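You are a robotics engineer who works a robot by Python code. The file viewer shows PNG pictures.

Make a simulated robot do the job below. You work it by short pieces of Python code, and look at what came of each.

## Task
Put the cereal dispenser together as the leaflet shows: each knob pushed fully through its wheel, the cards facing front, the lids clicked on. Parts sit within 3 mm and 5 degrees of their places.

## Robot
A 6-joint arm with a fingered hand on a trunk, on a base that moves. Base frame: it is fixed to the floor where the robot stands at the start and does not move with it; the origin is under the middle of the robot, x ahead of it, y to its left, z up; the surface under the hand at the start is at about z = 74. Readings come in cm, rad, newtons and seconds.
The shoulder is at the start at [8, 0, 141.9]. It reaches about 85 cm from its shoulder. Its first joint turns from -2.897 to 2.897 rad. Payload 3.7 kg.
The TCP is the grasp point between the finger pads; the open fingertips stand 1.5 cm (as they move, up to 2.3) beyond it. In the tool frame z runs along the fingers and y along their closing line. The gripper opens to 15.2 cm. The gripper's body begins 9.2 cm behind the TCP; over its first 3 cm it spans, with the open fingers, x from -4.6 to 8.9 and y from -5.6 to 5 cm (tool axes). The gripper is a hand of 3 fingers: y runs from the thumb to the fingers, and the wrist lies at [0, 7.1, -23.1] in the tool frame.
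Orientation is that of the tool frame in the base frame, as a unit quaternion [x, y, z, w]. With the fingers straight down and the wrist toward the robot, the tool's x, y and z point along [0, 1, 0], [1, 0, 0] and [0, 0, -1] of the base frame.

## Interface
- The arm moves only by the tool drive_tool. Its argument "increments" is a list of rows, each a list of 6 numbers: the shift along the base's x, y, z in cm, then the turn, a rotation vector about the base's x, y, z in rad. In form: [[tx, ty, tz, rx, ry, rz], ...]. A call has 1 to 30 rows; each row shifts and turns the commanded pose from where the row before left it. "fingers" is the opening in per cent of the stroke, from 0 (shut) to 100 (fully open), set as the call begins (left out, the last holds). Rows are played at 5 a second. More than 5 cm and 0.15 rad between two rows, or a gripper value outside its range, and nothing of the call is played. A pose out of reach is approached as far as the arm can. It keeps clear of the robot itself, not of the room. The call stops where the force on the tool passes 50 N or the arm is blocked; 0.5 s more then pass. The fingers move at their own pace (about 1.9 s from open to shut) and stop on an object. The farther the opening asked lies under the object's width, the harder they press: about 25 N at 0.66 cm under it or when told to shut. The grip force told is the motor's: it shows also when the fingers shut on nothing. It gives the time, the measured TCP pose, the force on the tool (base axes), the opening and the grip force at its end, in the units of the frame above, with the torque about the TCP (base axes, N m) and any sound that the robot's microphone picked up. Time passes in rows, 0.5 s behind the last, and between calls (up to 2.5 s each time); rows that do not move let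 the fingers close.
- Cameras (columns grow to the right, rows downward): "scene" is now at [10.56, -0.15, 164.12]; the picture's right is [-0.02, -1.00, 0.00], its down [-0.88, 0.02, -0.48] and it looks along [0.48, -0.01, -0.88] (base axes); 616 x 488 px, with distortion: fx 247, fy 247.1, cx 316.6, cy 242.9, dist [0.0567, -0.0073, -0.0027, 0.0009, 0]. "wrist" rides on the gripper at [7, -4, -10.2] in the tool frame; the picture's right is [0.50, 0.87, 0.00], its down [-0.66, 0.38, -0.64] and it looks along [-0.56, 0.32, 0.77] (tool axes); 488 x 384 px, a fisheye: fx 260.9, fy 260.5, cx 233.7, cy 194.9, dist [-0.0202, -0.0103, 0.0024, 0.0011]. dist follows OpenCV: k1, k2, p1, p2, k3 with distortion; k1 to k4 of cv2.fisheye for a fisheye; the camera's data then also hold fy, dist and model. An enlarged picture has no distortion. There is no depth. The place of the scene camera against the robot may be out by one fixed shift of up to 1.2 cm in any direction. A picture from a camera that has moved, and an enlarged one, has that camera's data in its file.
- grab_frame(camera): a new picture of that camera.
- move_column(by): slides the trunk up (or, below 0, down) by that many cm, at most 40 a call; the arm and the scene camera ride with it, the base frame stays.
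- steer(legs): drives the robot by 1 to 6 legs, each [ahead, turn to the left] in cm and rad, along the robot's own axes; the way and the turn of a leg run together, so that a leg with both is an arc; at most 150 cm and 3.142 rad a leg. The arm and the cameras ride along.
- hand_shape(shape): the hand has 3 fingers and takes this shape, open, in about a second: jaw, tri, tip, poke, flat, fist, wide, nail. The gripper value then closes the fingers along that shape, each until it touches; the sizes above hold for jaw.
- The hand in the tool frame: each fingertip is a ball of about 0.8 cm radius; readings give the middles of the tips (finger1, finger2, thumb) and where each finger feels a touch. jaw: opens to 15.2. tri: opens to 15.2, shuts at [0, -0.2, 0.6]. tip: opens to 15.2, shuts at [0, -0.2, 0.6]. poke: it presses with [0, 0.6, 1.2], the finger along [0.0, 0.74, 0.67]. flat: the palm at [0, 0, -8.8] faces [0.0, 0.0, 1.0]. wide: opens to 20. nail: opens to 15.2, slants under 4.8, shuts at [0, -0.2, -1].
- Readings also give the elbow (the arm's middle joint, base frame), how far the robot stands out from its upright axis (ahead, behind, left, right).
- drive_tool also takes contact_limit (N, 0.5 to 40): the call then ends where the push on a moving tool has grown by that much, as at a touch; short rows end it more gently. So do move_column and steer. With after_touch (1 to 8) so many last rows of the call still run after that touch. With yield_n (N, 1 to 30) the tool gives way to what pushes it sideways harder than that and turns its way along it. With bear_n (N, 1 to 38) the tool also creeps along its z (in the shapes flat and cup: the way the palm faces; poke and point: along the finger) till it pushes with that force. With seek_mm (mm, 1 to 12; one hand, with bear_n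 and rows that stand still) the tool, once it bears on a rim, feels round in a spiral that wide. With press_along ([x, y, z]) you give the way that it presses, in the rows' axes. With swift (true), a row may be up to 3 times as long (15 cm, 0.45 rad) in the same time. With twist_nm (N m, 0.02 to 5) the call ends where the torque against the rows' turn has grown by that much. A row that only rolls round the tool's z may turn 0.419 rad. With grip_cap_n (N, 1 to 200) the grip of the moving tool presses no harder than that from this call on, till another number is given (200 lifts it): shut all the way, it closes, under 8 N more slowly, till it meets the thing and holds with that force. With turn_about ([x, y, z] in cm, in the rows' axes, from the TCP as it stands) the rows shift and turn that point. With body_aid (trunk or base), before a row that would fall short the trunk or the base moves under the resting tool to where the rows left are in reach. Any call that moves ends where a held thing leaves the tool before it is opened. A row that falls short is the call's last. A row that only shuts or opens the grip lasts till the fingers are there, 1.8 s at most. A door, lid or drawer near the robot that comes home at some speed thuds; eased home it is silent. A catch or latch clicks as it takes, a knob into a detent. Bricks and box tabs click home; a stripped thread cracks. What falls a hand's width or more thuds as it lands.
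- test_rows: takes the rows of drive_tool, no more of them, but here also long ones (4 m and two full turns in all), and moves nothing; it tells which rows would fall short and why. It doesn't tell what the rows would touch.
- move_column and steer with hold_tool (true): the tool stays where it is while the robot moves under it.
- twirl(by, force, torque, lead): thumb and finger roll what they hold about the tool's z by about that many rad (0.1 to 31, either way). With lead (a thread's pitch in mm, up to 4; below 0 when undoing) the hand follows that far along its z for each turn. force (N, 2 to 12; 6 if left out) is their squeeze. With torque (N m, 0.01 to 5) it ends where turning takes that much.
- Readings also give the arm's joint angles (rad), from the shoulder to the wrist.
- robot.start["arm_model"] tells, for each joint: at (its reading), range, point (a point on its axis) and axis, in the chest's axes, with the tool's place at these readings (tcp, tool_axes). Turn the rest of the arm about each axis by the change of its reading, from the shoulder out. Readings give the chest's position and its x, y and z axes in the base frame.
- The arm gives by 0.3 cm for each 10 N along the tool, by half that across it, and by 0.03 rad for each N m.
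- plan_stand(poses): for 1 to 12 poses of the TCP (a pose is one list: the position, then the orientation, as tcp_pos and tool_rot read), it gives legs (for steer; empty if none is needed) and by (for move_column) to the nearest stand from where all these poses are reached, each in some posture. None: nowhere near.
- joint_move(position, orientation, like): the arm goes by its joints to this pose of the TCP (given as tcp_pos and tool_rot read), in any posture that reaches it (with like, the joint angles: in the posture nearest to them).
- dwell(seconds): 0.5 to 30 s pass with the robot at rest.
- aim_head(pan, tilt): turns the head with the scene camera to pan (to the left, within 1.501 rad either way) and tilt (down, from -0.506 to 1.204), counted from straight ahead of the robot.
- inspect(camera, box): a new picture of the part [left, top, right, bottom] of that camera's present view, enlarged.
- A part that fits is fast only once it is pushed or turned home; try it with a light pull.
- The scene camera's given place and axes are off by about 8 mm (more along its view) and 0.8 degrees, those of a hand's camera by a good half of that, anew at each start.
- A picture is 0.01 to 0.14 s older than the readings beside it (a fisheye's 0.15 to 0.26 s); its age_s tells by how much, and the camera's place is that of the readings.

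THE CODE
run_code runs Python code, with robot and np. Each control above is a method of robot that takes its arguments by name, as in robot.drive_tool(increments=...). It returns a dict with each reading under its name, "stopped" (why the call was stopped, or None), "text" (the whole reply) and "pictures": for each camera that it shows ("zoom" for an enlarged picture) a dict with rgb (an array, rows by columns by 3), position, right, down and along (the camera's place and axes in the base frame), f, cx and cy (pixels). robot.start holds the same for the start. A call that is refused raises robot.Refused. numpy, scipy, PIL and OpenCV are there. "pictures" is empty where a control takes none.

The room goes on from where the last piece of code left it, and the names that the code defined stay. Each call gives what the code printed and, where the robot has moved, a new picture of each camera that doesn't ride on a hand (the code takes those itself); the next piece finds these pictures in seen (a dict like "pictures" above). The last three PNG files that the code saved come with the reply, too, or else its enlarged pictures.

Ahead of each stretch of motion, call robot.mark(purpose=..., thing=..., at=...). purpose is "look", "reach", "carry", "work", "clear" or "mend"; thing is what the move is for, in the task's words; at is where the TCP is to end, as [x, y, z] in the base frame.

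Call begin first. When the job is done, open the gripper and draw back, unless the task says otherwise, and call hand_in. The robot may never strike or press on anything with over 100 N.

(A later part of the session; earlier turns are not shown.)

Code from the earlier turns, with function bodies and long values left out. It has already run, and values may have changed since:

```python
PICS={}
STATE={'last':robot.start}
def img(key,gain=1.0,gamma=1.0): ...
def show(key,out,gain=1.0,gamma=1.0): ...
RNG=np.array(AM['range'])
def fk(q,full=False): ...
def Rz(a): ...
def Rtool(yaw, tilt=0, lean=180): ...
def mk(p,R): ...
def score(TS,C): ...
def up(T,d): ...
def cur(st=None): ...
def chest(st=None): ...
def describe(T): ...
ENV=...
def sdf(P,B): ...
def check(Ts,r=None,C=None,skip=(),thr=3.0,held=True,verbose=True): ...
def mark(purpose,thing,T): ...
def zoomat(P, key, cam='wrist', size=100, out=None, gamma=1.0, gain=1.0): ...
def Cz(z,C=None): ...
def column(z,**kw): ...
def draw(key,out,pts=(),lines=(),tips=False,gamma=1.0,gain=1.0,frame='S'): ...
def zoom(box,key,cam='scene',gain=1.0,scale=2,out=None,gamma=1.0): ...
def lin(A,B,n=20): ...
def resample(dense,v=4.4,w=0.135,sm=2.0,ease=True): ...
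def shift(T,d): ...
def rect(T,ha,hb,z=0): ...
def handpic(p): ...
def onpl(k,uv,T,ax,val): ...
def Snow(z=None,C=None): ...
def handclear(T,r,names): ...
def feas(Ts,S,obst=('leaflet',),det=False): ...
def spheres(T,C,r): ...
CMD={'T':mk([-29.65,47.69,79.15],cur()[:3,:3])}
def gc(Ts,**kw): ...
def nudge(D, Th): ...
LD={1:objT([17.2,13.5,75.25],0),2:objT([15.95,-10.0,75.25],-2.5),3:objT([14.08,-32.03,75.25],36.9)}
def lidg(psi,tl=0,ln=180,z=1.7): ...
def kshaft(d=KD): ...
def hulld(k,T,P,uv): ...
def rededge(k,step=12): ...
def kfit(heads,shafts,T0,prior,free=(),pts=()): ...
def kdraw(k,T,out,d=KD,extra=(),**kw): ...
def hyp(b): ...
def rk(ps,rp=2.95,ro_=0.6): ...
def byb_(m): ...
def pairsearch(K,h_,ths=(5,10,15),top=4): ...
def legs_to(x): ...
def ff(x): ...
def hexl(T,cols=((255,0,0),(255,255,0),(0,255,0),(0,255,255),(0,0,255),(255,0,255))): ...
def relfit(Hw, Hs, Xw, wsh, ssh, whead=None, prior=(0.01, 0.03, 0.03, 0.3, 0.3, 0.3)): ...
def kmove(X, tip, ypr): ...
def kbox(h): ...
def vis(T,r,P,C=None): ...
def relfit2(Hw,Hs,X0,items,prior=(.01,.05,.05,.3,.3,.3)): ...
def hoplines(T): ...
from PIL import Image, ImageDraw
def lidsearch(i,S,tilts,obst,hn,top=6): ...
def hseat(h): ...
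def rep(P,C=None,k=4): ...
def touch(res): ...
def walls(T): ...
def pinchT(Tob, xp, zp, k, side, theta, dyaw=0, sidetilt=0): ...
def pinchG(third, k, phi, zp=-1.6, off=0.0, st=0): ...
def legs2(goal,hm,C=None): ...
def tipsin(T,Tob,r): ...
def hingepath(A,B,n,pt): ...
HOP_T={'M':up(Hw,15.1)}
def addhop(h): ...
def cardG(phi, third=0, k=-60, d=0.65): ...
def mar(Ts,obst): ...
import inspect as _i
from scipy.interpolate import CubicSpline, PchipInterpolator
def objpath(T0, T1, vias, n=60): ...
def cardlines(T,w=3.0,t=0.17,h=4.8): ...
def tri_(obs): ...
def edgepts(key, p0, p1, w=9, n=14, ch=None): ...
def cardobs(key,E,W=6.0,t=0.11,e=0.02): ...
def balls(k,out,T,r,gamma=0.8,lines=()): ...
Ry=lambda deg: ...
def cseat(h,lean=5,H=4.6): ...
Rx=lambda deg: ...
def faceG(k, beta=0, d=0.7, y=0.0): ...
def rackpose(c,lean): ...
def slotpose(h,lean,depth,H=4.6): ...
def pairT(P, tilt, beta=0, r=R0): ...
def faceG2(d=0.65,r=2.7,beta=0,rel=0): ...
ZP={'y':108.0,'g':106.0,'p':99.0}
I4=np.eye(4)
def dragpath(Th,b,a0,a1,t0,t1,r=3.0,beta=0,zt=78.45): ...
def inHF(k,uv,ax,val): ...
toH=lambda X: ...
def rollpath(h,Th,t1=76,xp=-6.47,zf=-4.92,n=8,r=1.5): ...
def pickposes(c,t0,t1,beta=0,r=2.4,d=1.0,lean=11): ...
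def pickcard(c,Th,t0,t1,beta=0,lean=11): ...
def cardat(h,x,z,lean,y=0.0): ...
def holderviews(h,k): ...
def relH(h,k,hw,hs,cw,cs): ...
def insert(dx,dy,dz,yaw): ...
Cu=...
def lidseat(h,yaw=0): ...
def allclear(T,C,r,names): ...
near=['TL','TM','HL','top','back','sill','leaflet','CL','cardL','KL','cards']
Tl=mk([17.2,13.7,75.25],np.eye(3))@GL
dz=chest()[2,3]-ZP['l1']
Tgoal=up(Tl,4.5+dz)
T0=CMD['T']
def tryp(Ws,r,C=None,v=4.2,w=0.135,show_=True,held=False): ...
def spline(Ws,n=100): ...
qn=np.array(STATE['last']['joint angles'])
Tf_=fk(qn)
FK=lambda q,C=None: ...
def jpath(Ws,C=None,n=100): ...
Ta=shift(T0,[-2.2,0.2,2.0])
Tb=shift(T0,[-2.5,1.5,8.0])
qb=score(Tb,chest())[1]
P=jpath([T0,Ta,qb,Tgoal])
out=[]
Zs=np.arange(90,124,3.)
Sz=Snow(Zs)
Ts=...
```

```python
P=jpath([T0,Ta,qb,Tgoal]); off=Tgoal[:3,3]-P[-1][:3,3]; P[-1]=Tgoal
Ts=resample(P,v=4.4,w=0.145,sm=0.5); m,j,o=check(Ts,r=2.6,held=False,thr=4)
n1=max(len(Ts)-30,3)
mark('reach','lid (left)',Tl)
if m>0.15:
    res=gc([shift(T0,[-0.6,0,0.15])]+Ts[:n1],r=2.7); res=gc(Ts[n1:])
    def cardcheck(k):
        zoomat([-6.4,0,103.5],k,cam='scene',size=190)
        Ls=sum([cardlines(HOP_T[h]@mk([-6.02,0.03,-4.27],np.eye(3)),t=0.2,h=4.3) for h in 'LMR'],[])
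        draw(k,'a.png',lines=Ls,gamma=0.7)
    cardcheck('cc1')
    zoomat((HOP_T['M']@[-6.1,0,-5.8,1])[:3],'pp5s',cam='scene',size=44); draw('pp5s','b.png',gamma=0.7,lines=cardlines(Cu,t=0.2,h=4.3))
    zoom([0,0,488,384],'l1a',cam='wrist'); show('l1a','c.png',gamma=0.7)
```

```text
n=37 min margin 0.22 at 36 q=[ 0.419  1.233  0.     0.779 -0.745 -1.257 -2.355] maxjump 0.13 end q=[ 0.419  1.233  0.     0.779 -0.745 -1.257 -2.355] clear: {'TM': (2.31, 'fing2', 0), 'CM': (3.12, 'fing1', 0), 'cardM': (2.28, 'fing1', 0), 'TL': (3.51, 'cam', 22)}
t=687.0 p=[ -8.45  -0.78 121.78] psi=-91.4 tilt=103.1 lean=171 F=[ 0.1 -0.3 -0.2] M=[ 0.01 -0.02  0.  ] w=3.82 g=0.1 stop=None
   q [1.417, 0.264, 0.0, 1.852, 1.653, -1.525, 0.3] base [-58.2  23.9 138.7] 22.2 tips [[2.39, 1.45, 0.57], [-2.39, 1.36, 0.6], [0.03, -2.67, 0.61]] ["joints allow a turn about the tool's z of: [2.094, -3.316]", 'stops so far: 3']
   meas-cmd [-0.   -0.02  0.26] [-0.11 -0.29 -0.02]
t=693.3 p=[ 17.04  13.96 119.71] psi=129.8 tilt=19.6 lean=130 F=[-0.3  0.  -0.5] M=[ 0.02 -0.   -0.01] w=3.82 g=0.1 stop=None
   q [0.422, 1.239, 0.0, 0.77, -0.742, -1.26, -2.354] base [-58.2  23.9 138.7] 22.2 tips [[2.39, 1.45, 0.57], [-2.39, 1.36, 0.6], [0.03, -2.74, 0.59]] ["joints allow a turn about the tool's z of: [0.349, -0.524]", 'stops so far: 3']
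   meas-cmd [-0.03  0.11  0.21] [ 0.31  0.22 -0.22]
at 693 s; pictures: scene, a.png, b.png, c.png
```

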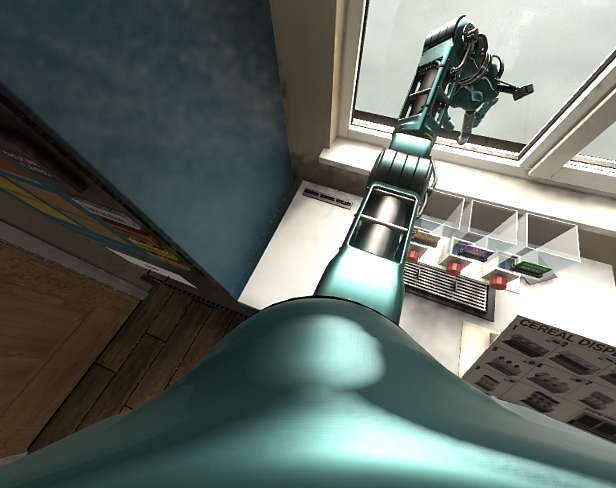

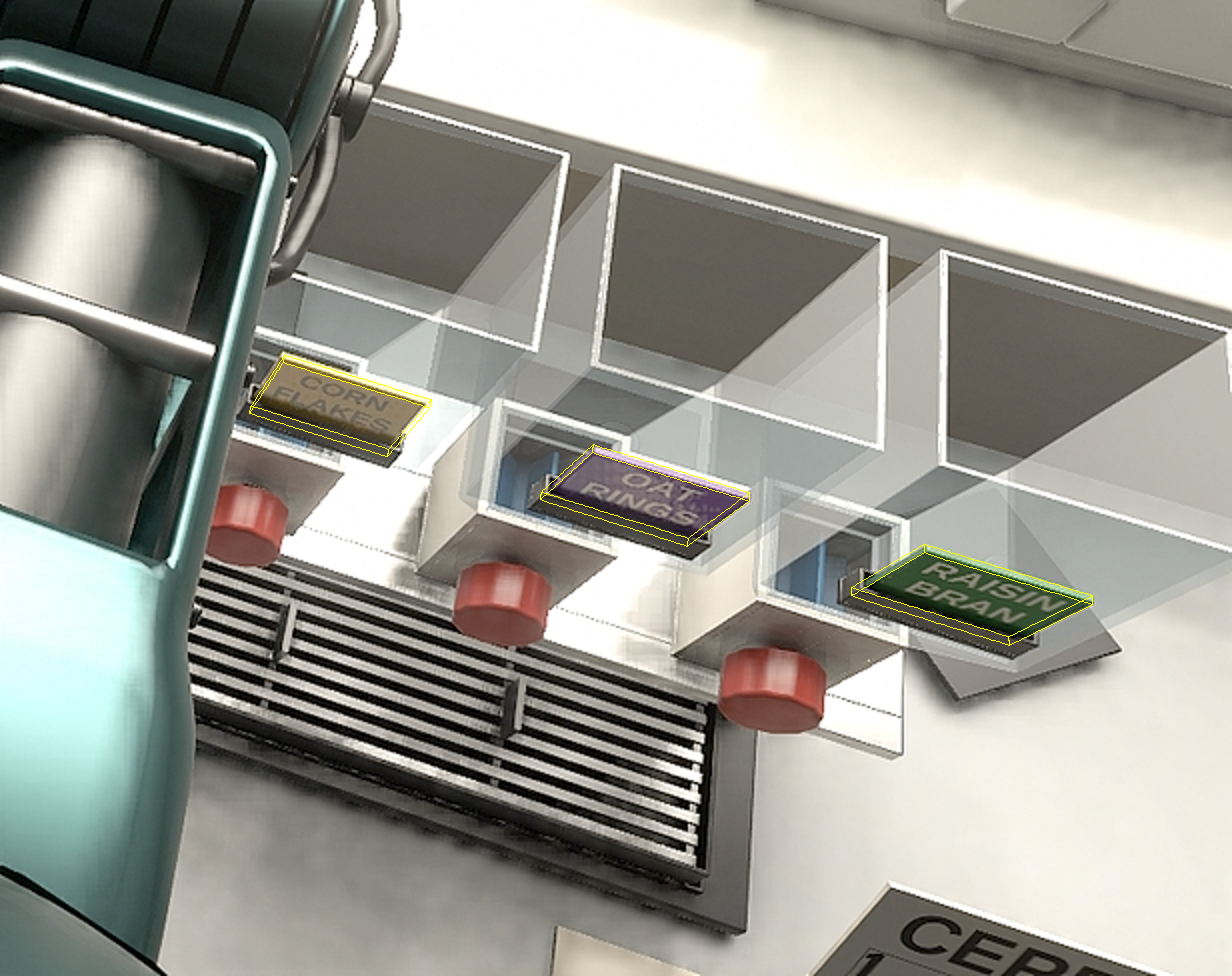

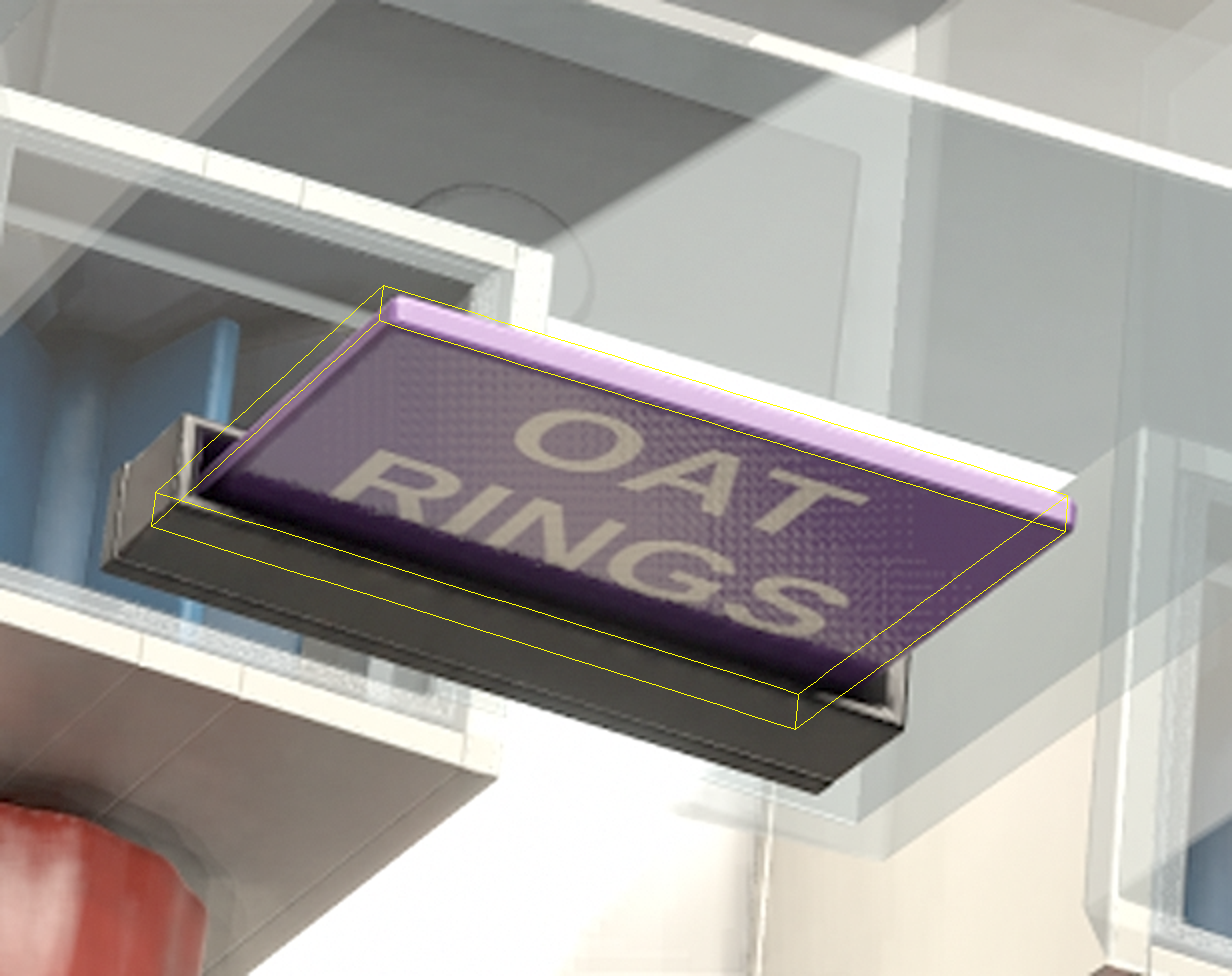

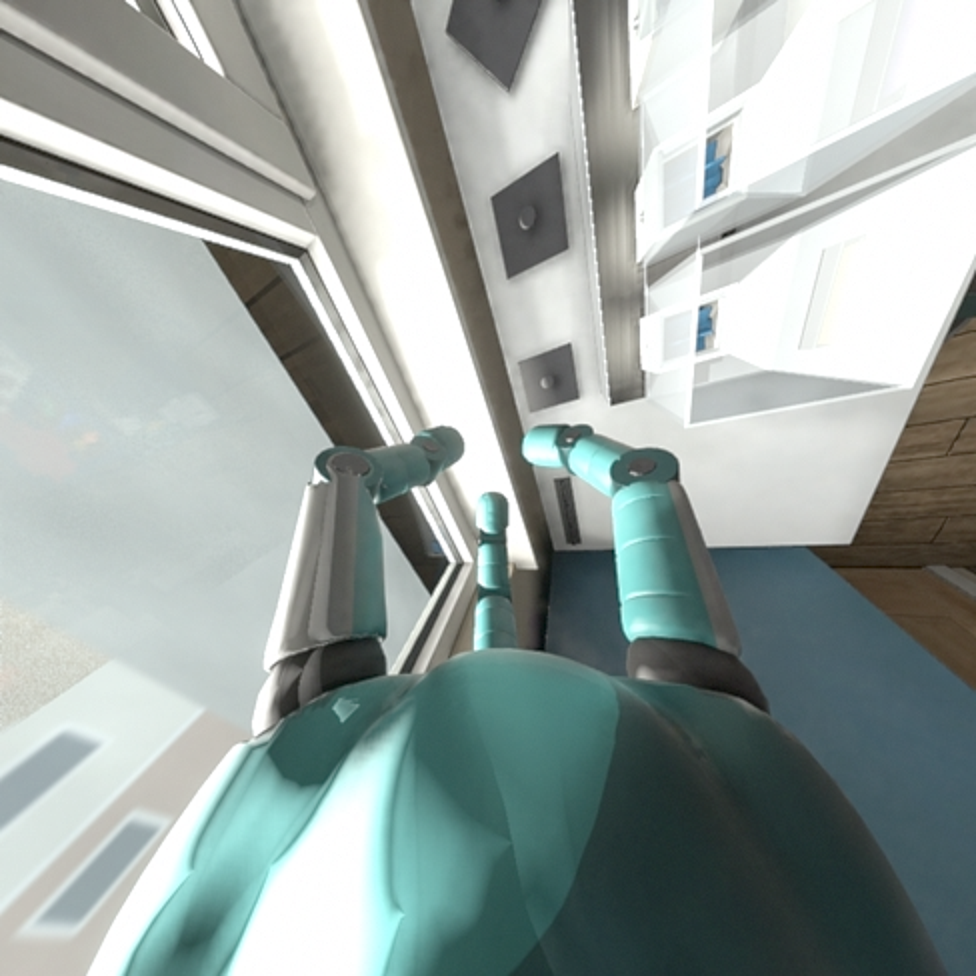

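```python
def lidlines(T): return rect(T,5.45,5.45)+[((T@[1.2*np.cos(a),1.2*np.sin(a),2.35,1])[:3],(T@[1.2*np.cos(a+.4),1.2*np.sin(a+.4),2.35,1])[:3]) for a in np.arange(0,6.3,.4)]
zoomat([17.2,13.6,75.5],'l1b',cam='wrist',size=60); draw('l1b','b.png',lines=lidlines(mk([17.2,13.6,75.25],np.eye(3))),gamma=0.7)
Tn=cur(); m2,j2,o2=check([up(Tn,-d) for d in np.linspace(0,dz,20)],r=2.7,C=[Cz(chest()[2,3]-d) for d in np.linspace(0,dz,20)],held=False,thr=5)
if min(v[0] for v in o2.values())>1.6:
    z0=chest()[2,3]; res=column(ZP['l1']); CMD['T']=up(CMD['T'],chest()[2,3]-z0)
    zoomat([17.2,13.6,76],'l1c',cam='wrist',size=230); draw('l1c','a.png',lines=lidlines(mk([17.2,13.6,75.25],np.eye(3))),gamma=0.6,tips=True)
    zoomat([17.2,13.6,76.5],'l1d',cam='wrist',size=80); show('l1d','c.png',gamma=0.5,gain=1.2)
```

```text
n=20 min margin 0.21 at 0 q=[ 0.419  1.242  0.     0.77  -0.743 -1.264 -2.353] maxjump 0.00 end q=[ 0.419  1.242  0.     0.77  -0.743 -1.264 -2.353] clear: {'TL': (2.26, 'wrist', 14), 'top': (1.86, 'fing0', 18), 'back': (1.86, 'fing0', 19), 'l1k': (2.89, 'fing0', 19), 'l1': (4.89, 'fing0', 19)}
t=698.1 p=[17.05 13.89 81.91] psi=129.8 tilt=19.6 lean=130 F=[-0.2 -0.2  0. ] M=[ 0.02 -0.    0.03] w=3.82 g=0.1 stop=None
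   q [0.422, 1.241, 0.0, 0.773, -0.74, -1.264, -2.356] base [-58.1  24.  101. ] 22.2 tips [[2.39, 1.45, 0.57], [-2.39, 1.36, 0.6], [0.03, -2.74, 0.59]] ['stops so far: 3']
at 698 s; pictures: scene, b.png, a.png, c.png
```

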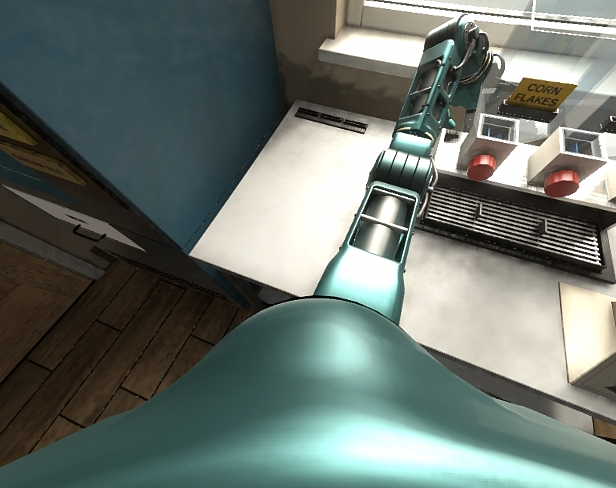

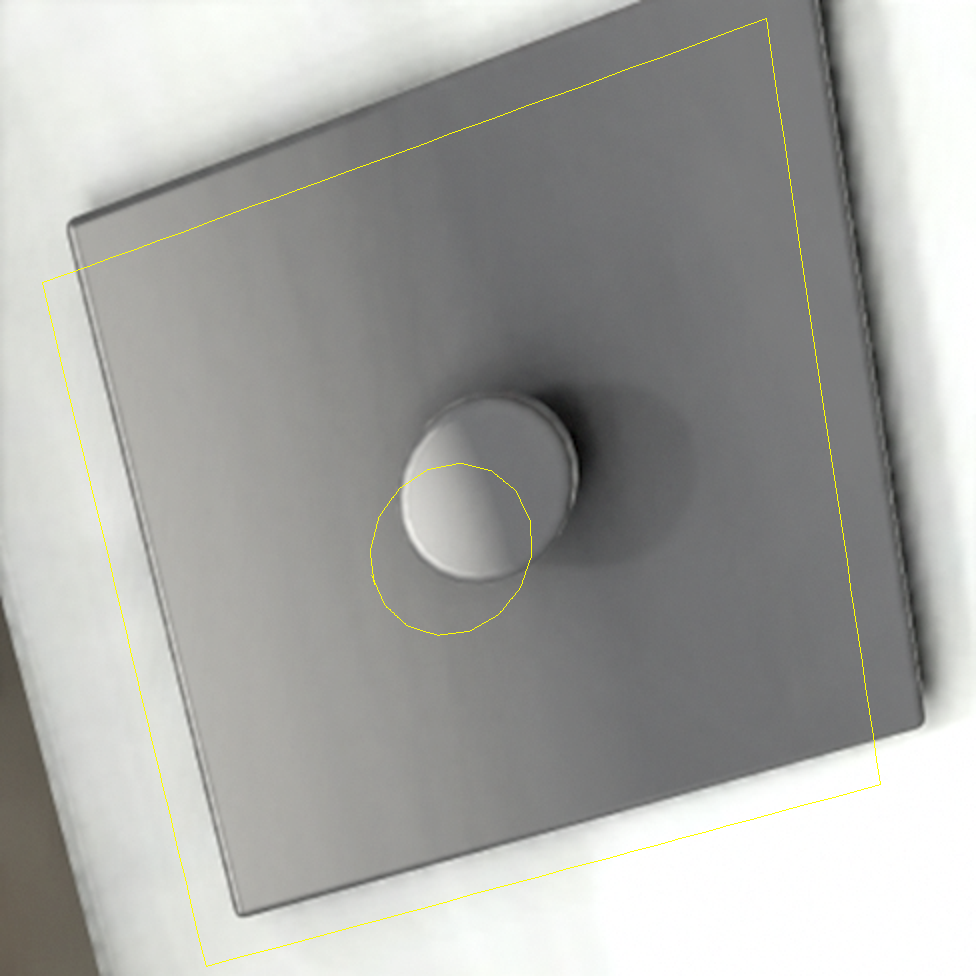

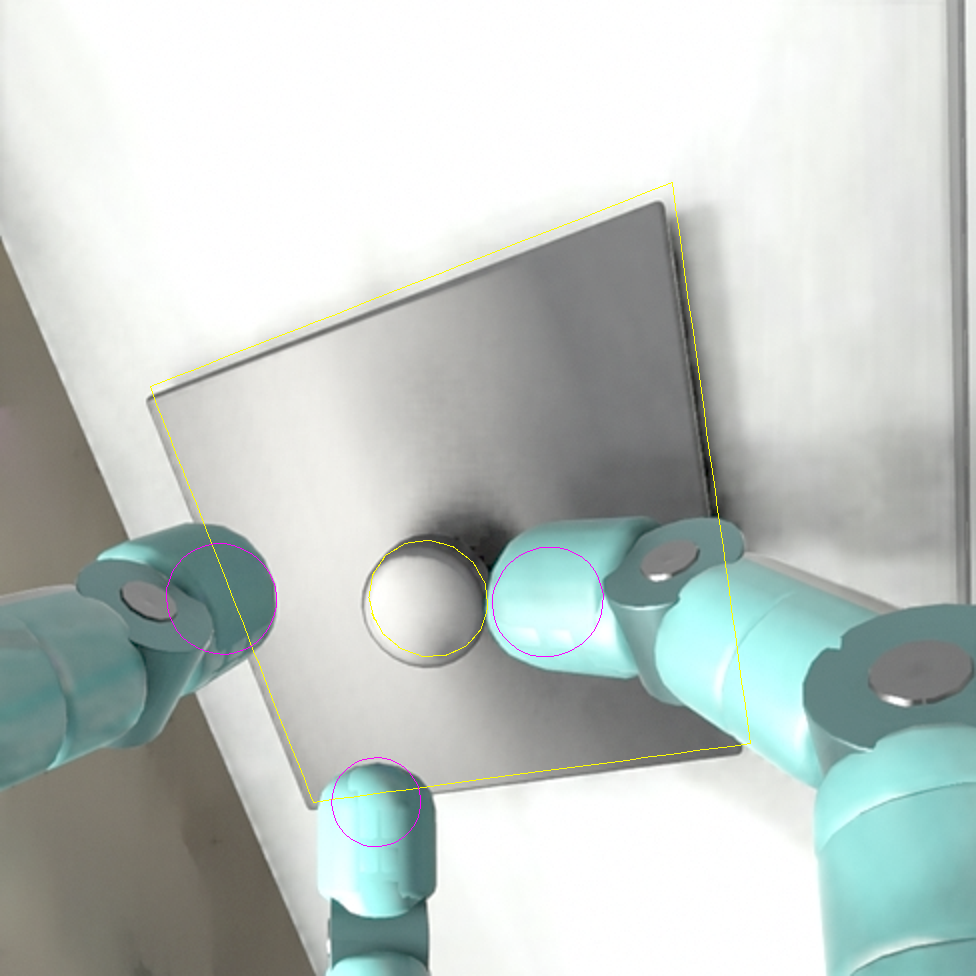

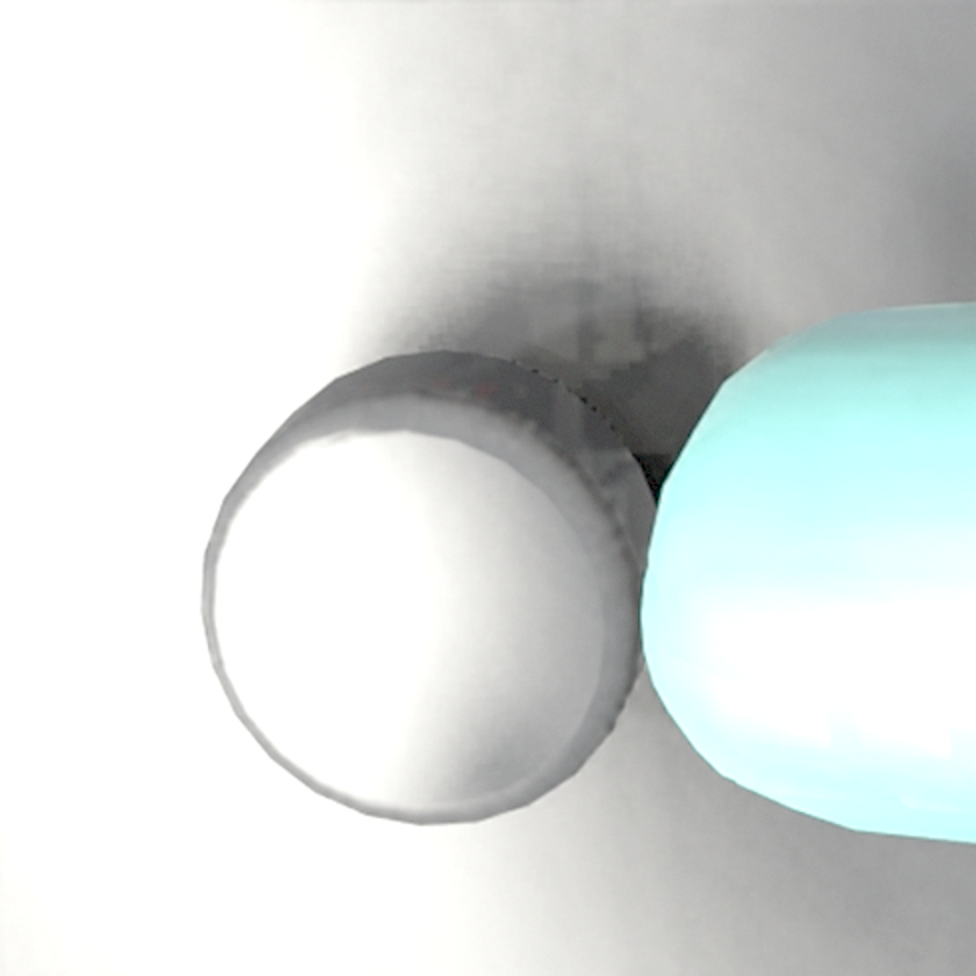

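```python
LH=5.4
cs=[(146,400),(664,200),(741,755),(311,809)]
for z in (75.0,75.25,75.5):
    Q=np.array([onpl('l1c',uv,I4,2,z) for uv in cs]); print(z,Q[:,:2].tolist(),np.linalg.norm(Q-np.roll(Q,1,0),axis=1).round(2),Q.mean(0).round(2))
for z in (77.2,77.6,78.0):
    Q=np.array([onpl('l1d',uv,I4,2,z) for uv in [(203,600),(640,610),(420,395),(435,824)]]); print(z,Q.mean(0).round(2),np.linalg.norm(Q[0]-Q[1]).round(2),np.linalg.norm(Q[2]-Q[3]).round(2))
I=Image.new('RGB',(1200,600))
I.paste(img('h1j',1.3,0.55).crop((640,20,760,140)).resize((600,600),Image.BICUBIC),(0,0))
I.paste(img('h1j',1.3,0.55).crop((890,150,970,230)).resize((600,600),Image.BICUBIC),(600,0)); I.save('a.png')
print([k for k in PICS if k[0]=='l' or 'lid' in k.lower()])
```

```text
75.0 [[23.02, 8.36], [11.91, 8.34], [11.97, 19.44], [22.94, 19.39]] [11.03 11.11 11.1  10.97] [17.46 13.88 75.  ]
75.25 [[22.87, 8.37], [11.91, 8.35], [11.97, 19.3], [22.8, 19.25]] [10.88 10.96 10.95 10.83] [17.39 13.82 75.25]
75.5 [[22.72, 8.38], [11.92, 8.36], [11.98, 19.16], [22.65, 19.11]] [10.73 10.8  10.8  10.67] [17.32 13.75 75.5 ]
77.2 [17.43 13.84 77.2 ] 2.58 2.59
77.6 [17.3  13.72 77.6 ] 2.52 2.53
78.0 [17.17 13.61 78.  ] 2.45 2.46
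['l2C', 'leaf2', 'leaf8', 'low', 'l1a', 'l1b', 'l1c', 'l1d']
at 698 s; pictures: a.png
```

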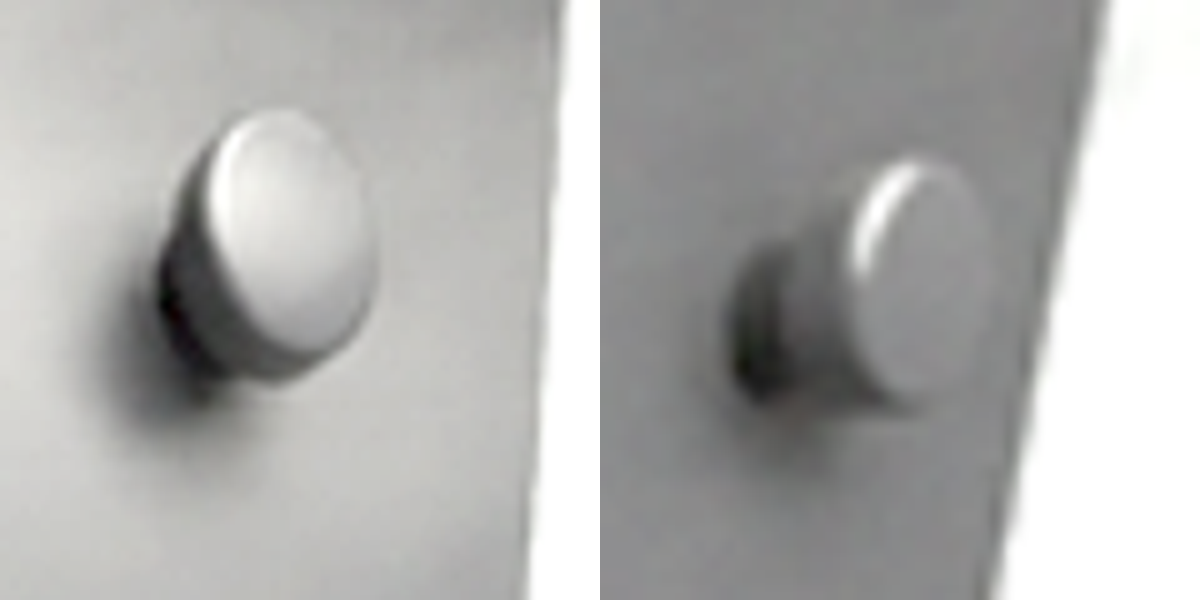

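```python
LD[1]=mk([17.38,13.8,75.3],Rz(np.radians(0.0)))
for tl,ln,ps in ((15,130,130),(16,128,130),(17,128,130),(17,125,130),(18,128,130)):
    T=LD[1]@lidg(ps,tl,ln,1.35); S,N=spheres(T,chest(),2.7)
    d=sdf(S[:,:3],ENV['TL'])-S[:,3]
    print(tl,ln,ps,round(score(T,chest())[0],2),allclear(T,chest(),2.7,near),'TL',d.min().round(2),N[d.argmin()],tipsin(T,LD[1],1.9))
```

```text
15 130 130 0.08 (2.04, 'TL', 'wrist') TL 2.04 wrist [array([-1.85, -0.35,  1.1 ]), array([0.67, 1.76, 1.1 ]), array([ 1.18, -1.41,  1.84])]
16 128 130 0.09 (2.24, 'back', 'fing0') TL 2.37 wrist [array([-1.85, -0.36,  1.1 ]), array([0.67, 1.75, 1.07]), array([ 1.18, -1.4 ,  1.87])]
17 128 130 0.11 (2.21, 'back', 'fing0') TL 2.53 wrist [array([-1.85, -0.36,  1.09]), array([0.68, 1.75, 1.06]), array([ 1.17, -1.39,  1.91])]
17 125 130 0.08 (2.25, 'back', 'fing0') TL 2.84 wrist [array([-1.85, -0.36,  1.12]), array([0.68, 1.75, 1.03]), array([ 1.17, -1.39,  1.9 ])]
18 128 130 0.13 (2.17, 'back', 'fing0') TL 2.7 wrist [array([-1.84, -0.36,  1.07]), array([0.68, 1.75, 1.04]), array([ 1.16, -1.38,  1.94])]
at 698 s; pictures: none, as the robot has not moved
```

```python
import inspect as _i
Tg=LD[1]@lidg(130,17,128,1.35)
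print(describe(Tg), tipsin(Tg,LD[1],1.9))
Th=handpic(PICS['l1c']); print(describe(Th)); print(describe(cur())); print(describe(CMD['T']))
draw('l1c','a.png',lines=lidlines(LD[1]@mk([0,0,0],np.eye(3))),tips=True)
p=robot.grab_frame(camera='scene')['pictures']['scene']
from PIL import Image
Image.fromarray(p['rgb']).resize((1232,976)).save('b.png')
print([k for k in PICS if 'leaf' in k.lower() or k.startswith('lf')])
print(list(PICS)[:60])
```

```text
p=[17.27 13.94 77.22] psi=130.0 tilt=17.0 lean=128 [array([-1.85, -0.36,  1.09]), array([0.68, 1.75, 1.06]), array([ 1.17, -1.39,  1.91])]
p=[16.98 13.72 81.97] psi=129.7 tilt=19.6 lean=130
p=[17.05 13.89 81.91] psi=129.8 tilt=19.6 lean=130
p=[17.07 13.86 81.8 ] psi=130.0 tilt=20.0 lean=130
['Eleaf', 'leaf2', 'leaf8']
['s0a', 's0b', 's0c', 's0d', 's0e', 's0f', 's0g', 'w0a', 'w0b', 'w0c', 'w0d', 'w0e', 'w0f', 's0h', 'w0g', 'w0h', 'w0i', 's0i', 'w0j', 'w0k', 'w0l', 'w0m', 'w0n', 's0j', 'w1a', 'w1b', 'w1c', 'w1d', 'w1e', 'w1f', 's1a', 's1b', 's1c', 's1d', 'w1c2', 'w2d', 'w2e', 'w2a', 'w2b', 'w2c', 's2a', 'w3a', 's3a', 'w3b', 's3b', 'w3c', 's3c', 's3d', 's3e', 's3f', 'w4a', 's4a', 'w4b', 'w4c', 'w5a', 's5a', 'w6a', 'w6b', 'w7a', 'w7b']
at 698 s; pictures: a.png, b.png
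```

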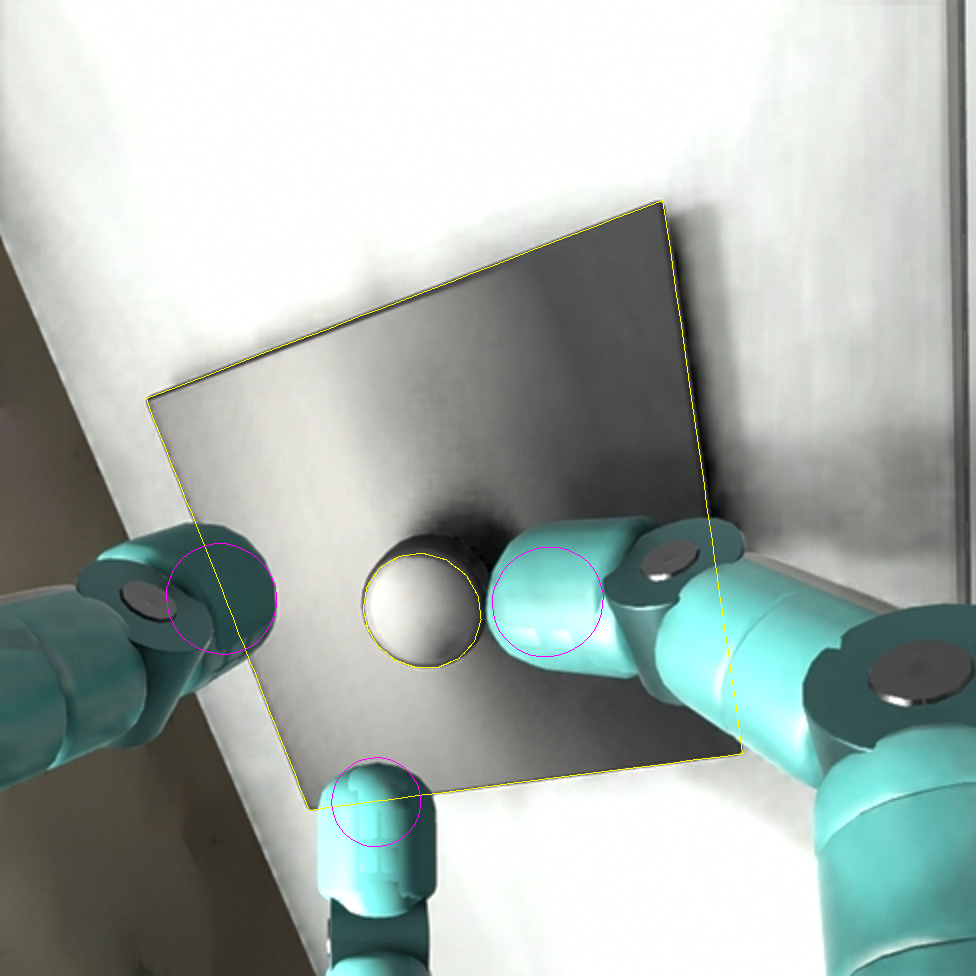

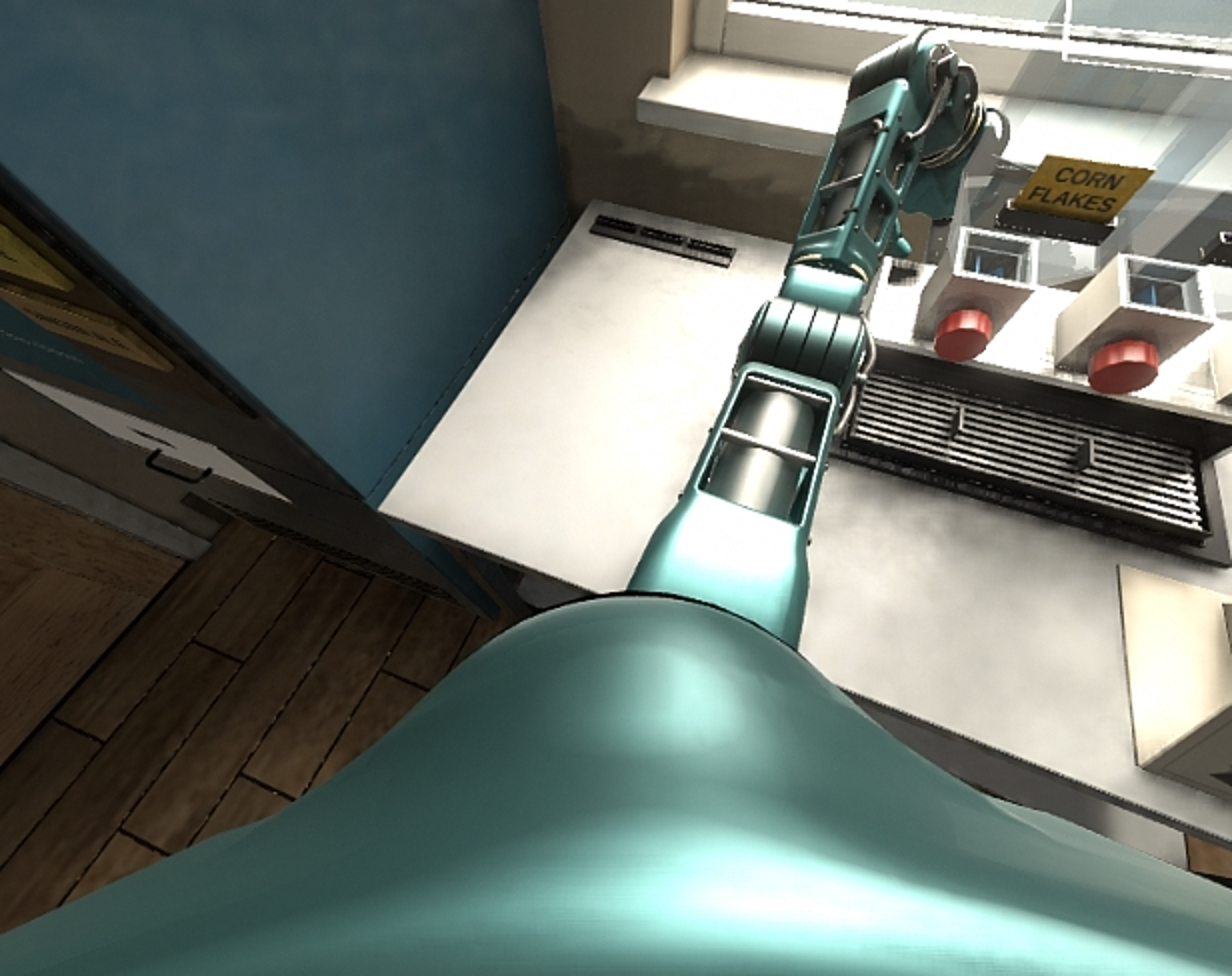

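```python
show('leaf8','a.png'); show('leaf2','b.png')
```

```text
at 698 s; pictures: a.png, b.png
```

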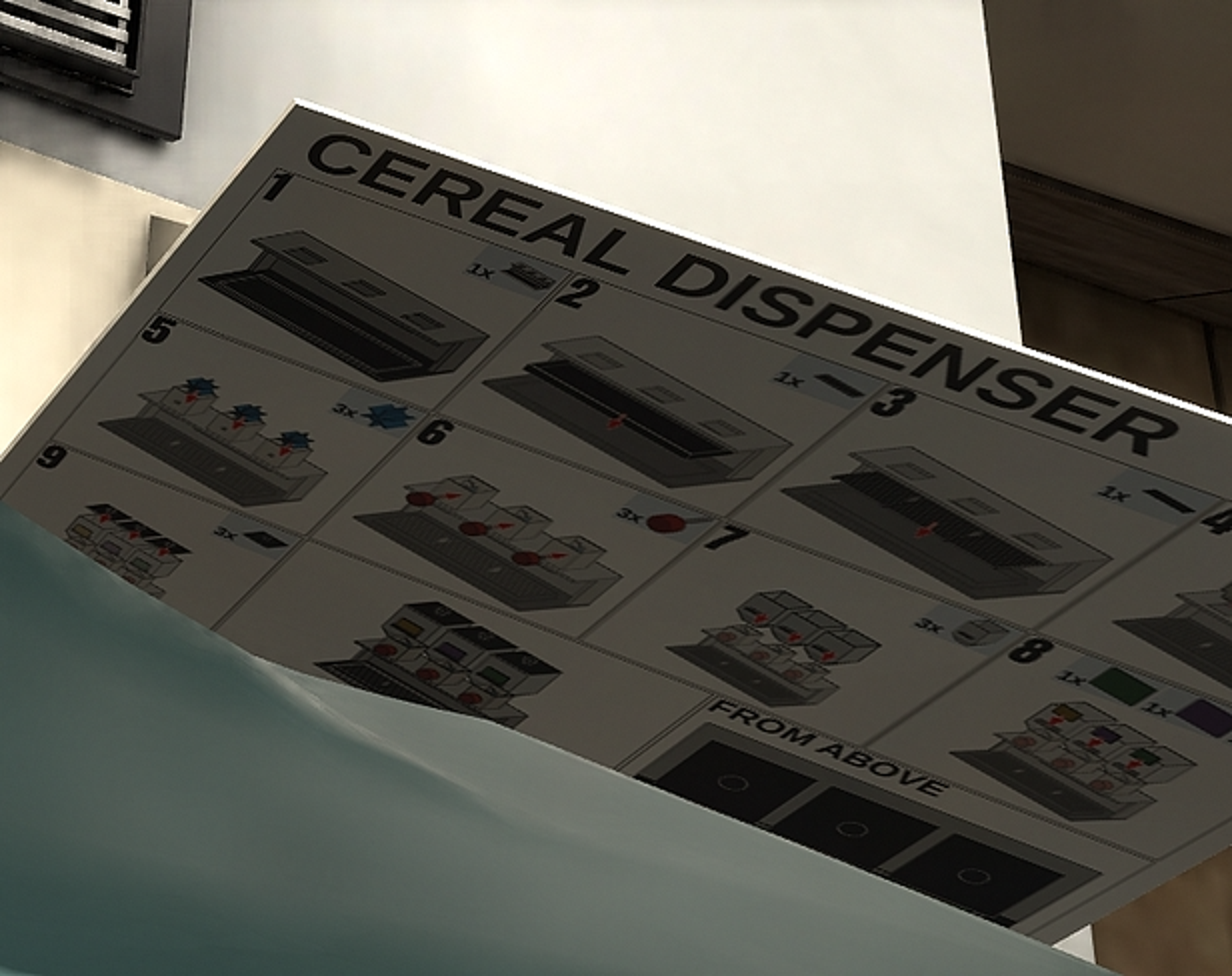

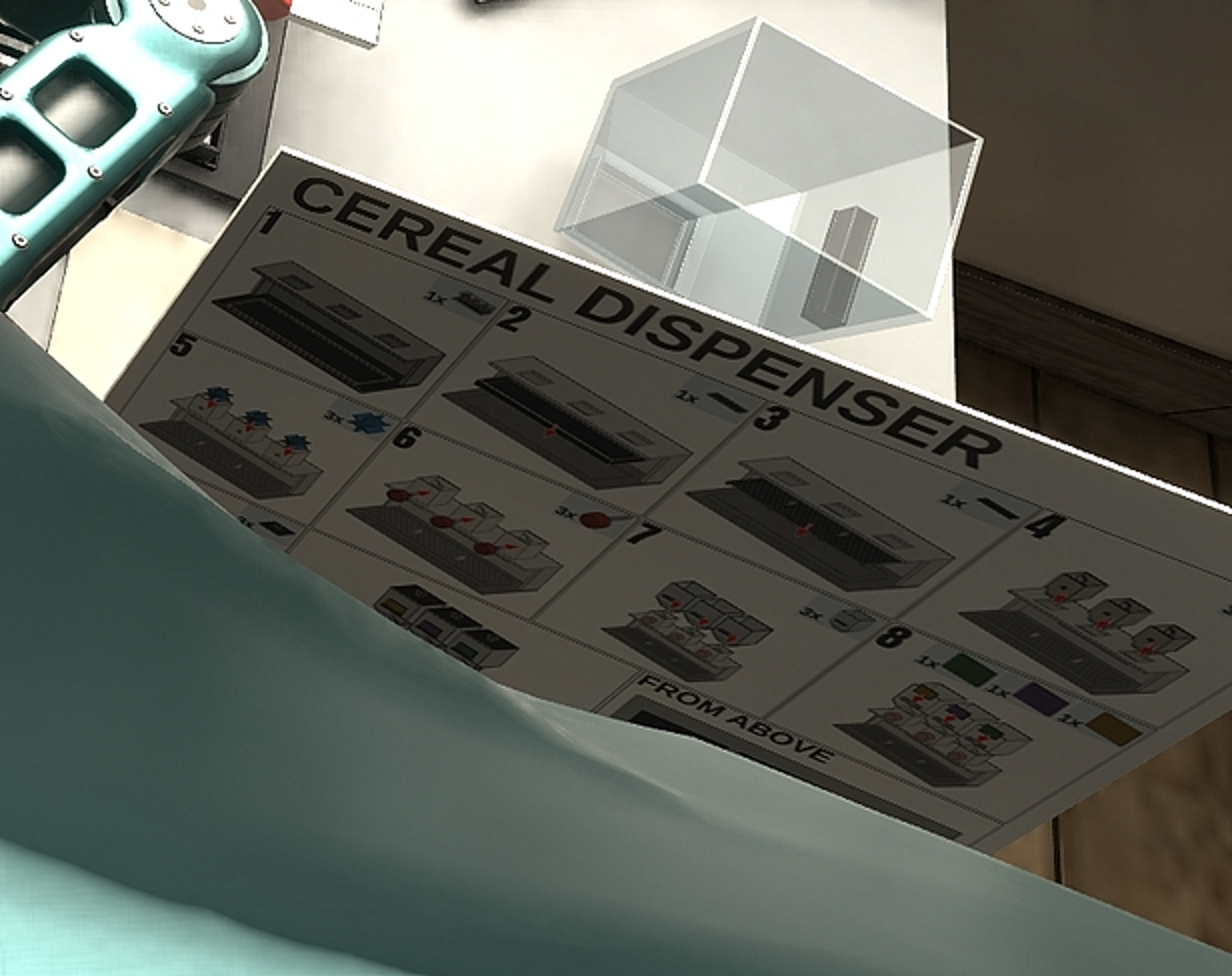

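```python
D=nudge(Tg,Th)
Ts=resample(lin(CMD['T'],D),v=1.3)
m,j,o=check(Ts,r=2.7,skip=('l1','l1k'))
assert m>0.03 and j<0.3
mark('reach','lid',D)
res=gc(Ts,hold=3,contact_limit=2.5); print(touch(res))
zoomat(LD[1][:3,3]+[0,0,1],'l1d',size=200)
draw('l1d','a.png',lines=lidlines(LD[1]),tips=True)
print(describe(handpic(PICS['l1d'])))
```

```text
n=6 min margin 0.11 at 5 q=[ 0.426  1.233  0.     0.62  -0.749 -1.169 -2.268] maxjump 0.04 end q=[ 0.426  1.233  0.     0.62  -0.749 -1.169 -2.268] clear: {'top': (2.36, 'fing0', 0), 'back': (1.93, 'fing0', 0), 'TL': (2.25, 'wrist', 0), 'table': (1.17, 'fing1', 5)}
t=700.9 p=[17.37 14.02 77.18] psi=129.9 tilt=17.5 lean=128 F=[ 0.5 -0.3  2. ] M=[ 0.01 -0.05  0.01] w=3.83 g=0.1 stop=None
   q [0.426, 1.241, 0.0, 0.606, -0.756, -1.169, -2.257] base [-58.1  24.  101. ] 22.2 tips [[2.39, 1.45, 0.57], [-2.36, 1.3, 0.59], [0.03, -2.74, 0.59]] ['mean force: [-0.35, -0.16, 1.25]', 'touch: [-, [-2.02, 1.69, 1.52], -]', "joints allow a turn about the tool's z of: [0.175, -0.524]", 'stops so far: 3']
   meas-cmd [ 0.01 -0.06  0.12] [-0.05 -0.04 -0.35]
 [-, [-2.02, 1.69, 1.52], -]
p=[17.34 13.89 77.31] psi=129.8 tilt=17.4 lean=128
at 701 s; pictures: scene, a.png
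```

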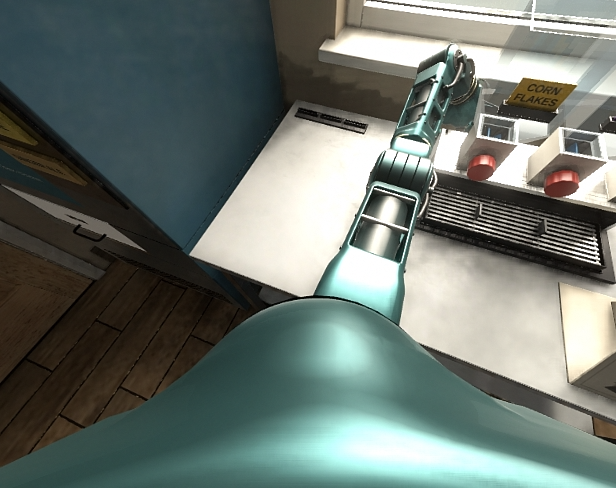

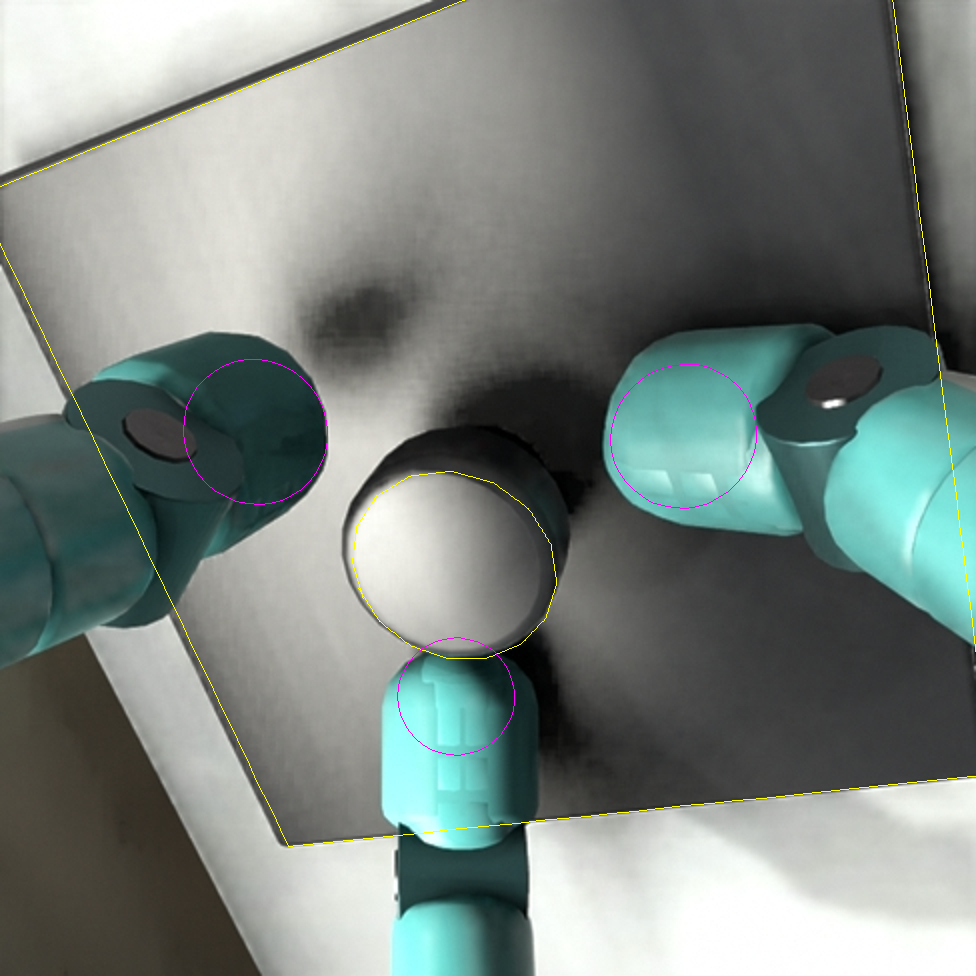

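```python
D=up(CMD['T'],0.15)
mark('reach','lid',D)
res=gc([D],hold=5,fingers=0,grip_cap_n=15); print(touch(res))
zoomat(LD[1][:3,3]+[0,0,1],'l1e',size=260)
draw('l1e','a.png',lines=lidlines(LD[1]),tips=True)
```

```text
t=702.6 p=[17.35 14.06 77.03] psi=129.8 tilt=17.6 lean=127 F=[ 0.1 -0.3  0.3] M=[0.01 0.06 0.05] w=2.25 g=15.5 stop=None
   q [0.426, 1.241, 0.0, 0.606, -0.757, -1.169, -2.258] base [-58.1  24.  101. ] 22.2 tips [[1.58, 0.87, 0.6], [-1.62, 0.9, 0.49], [-0.08, -1.8, 0.65]] ['mean force: [-0.13, -0.08, 0.18]', 'touch: [[1.25, 0.65, 0.51], [-1.11, 0.66, 0.39], [0.04, -1.24, 0.41]]', "joints allow a turn about the tool's z of: [0.175, -0.524]", 'stops so far: 3']
   meas-cmd [-0.   -0.02 -0.18] [-0.14 -0.11 -0.47]
 [[1.25, 0.65, 0.51], [-1.11, 0.66, 0.39], [0.04, -1.24, 0.41]]
at 703 s; pictures: scene, a.png
```

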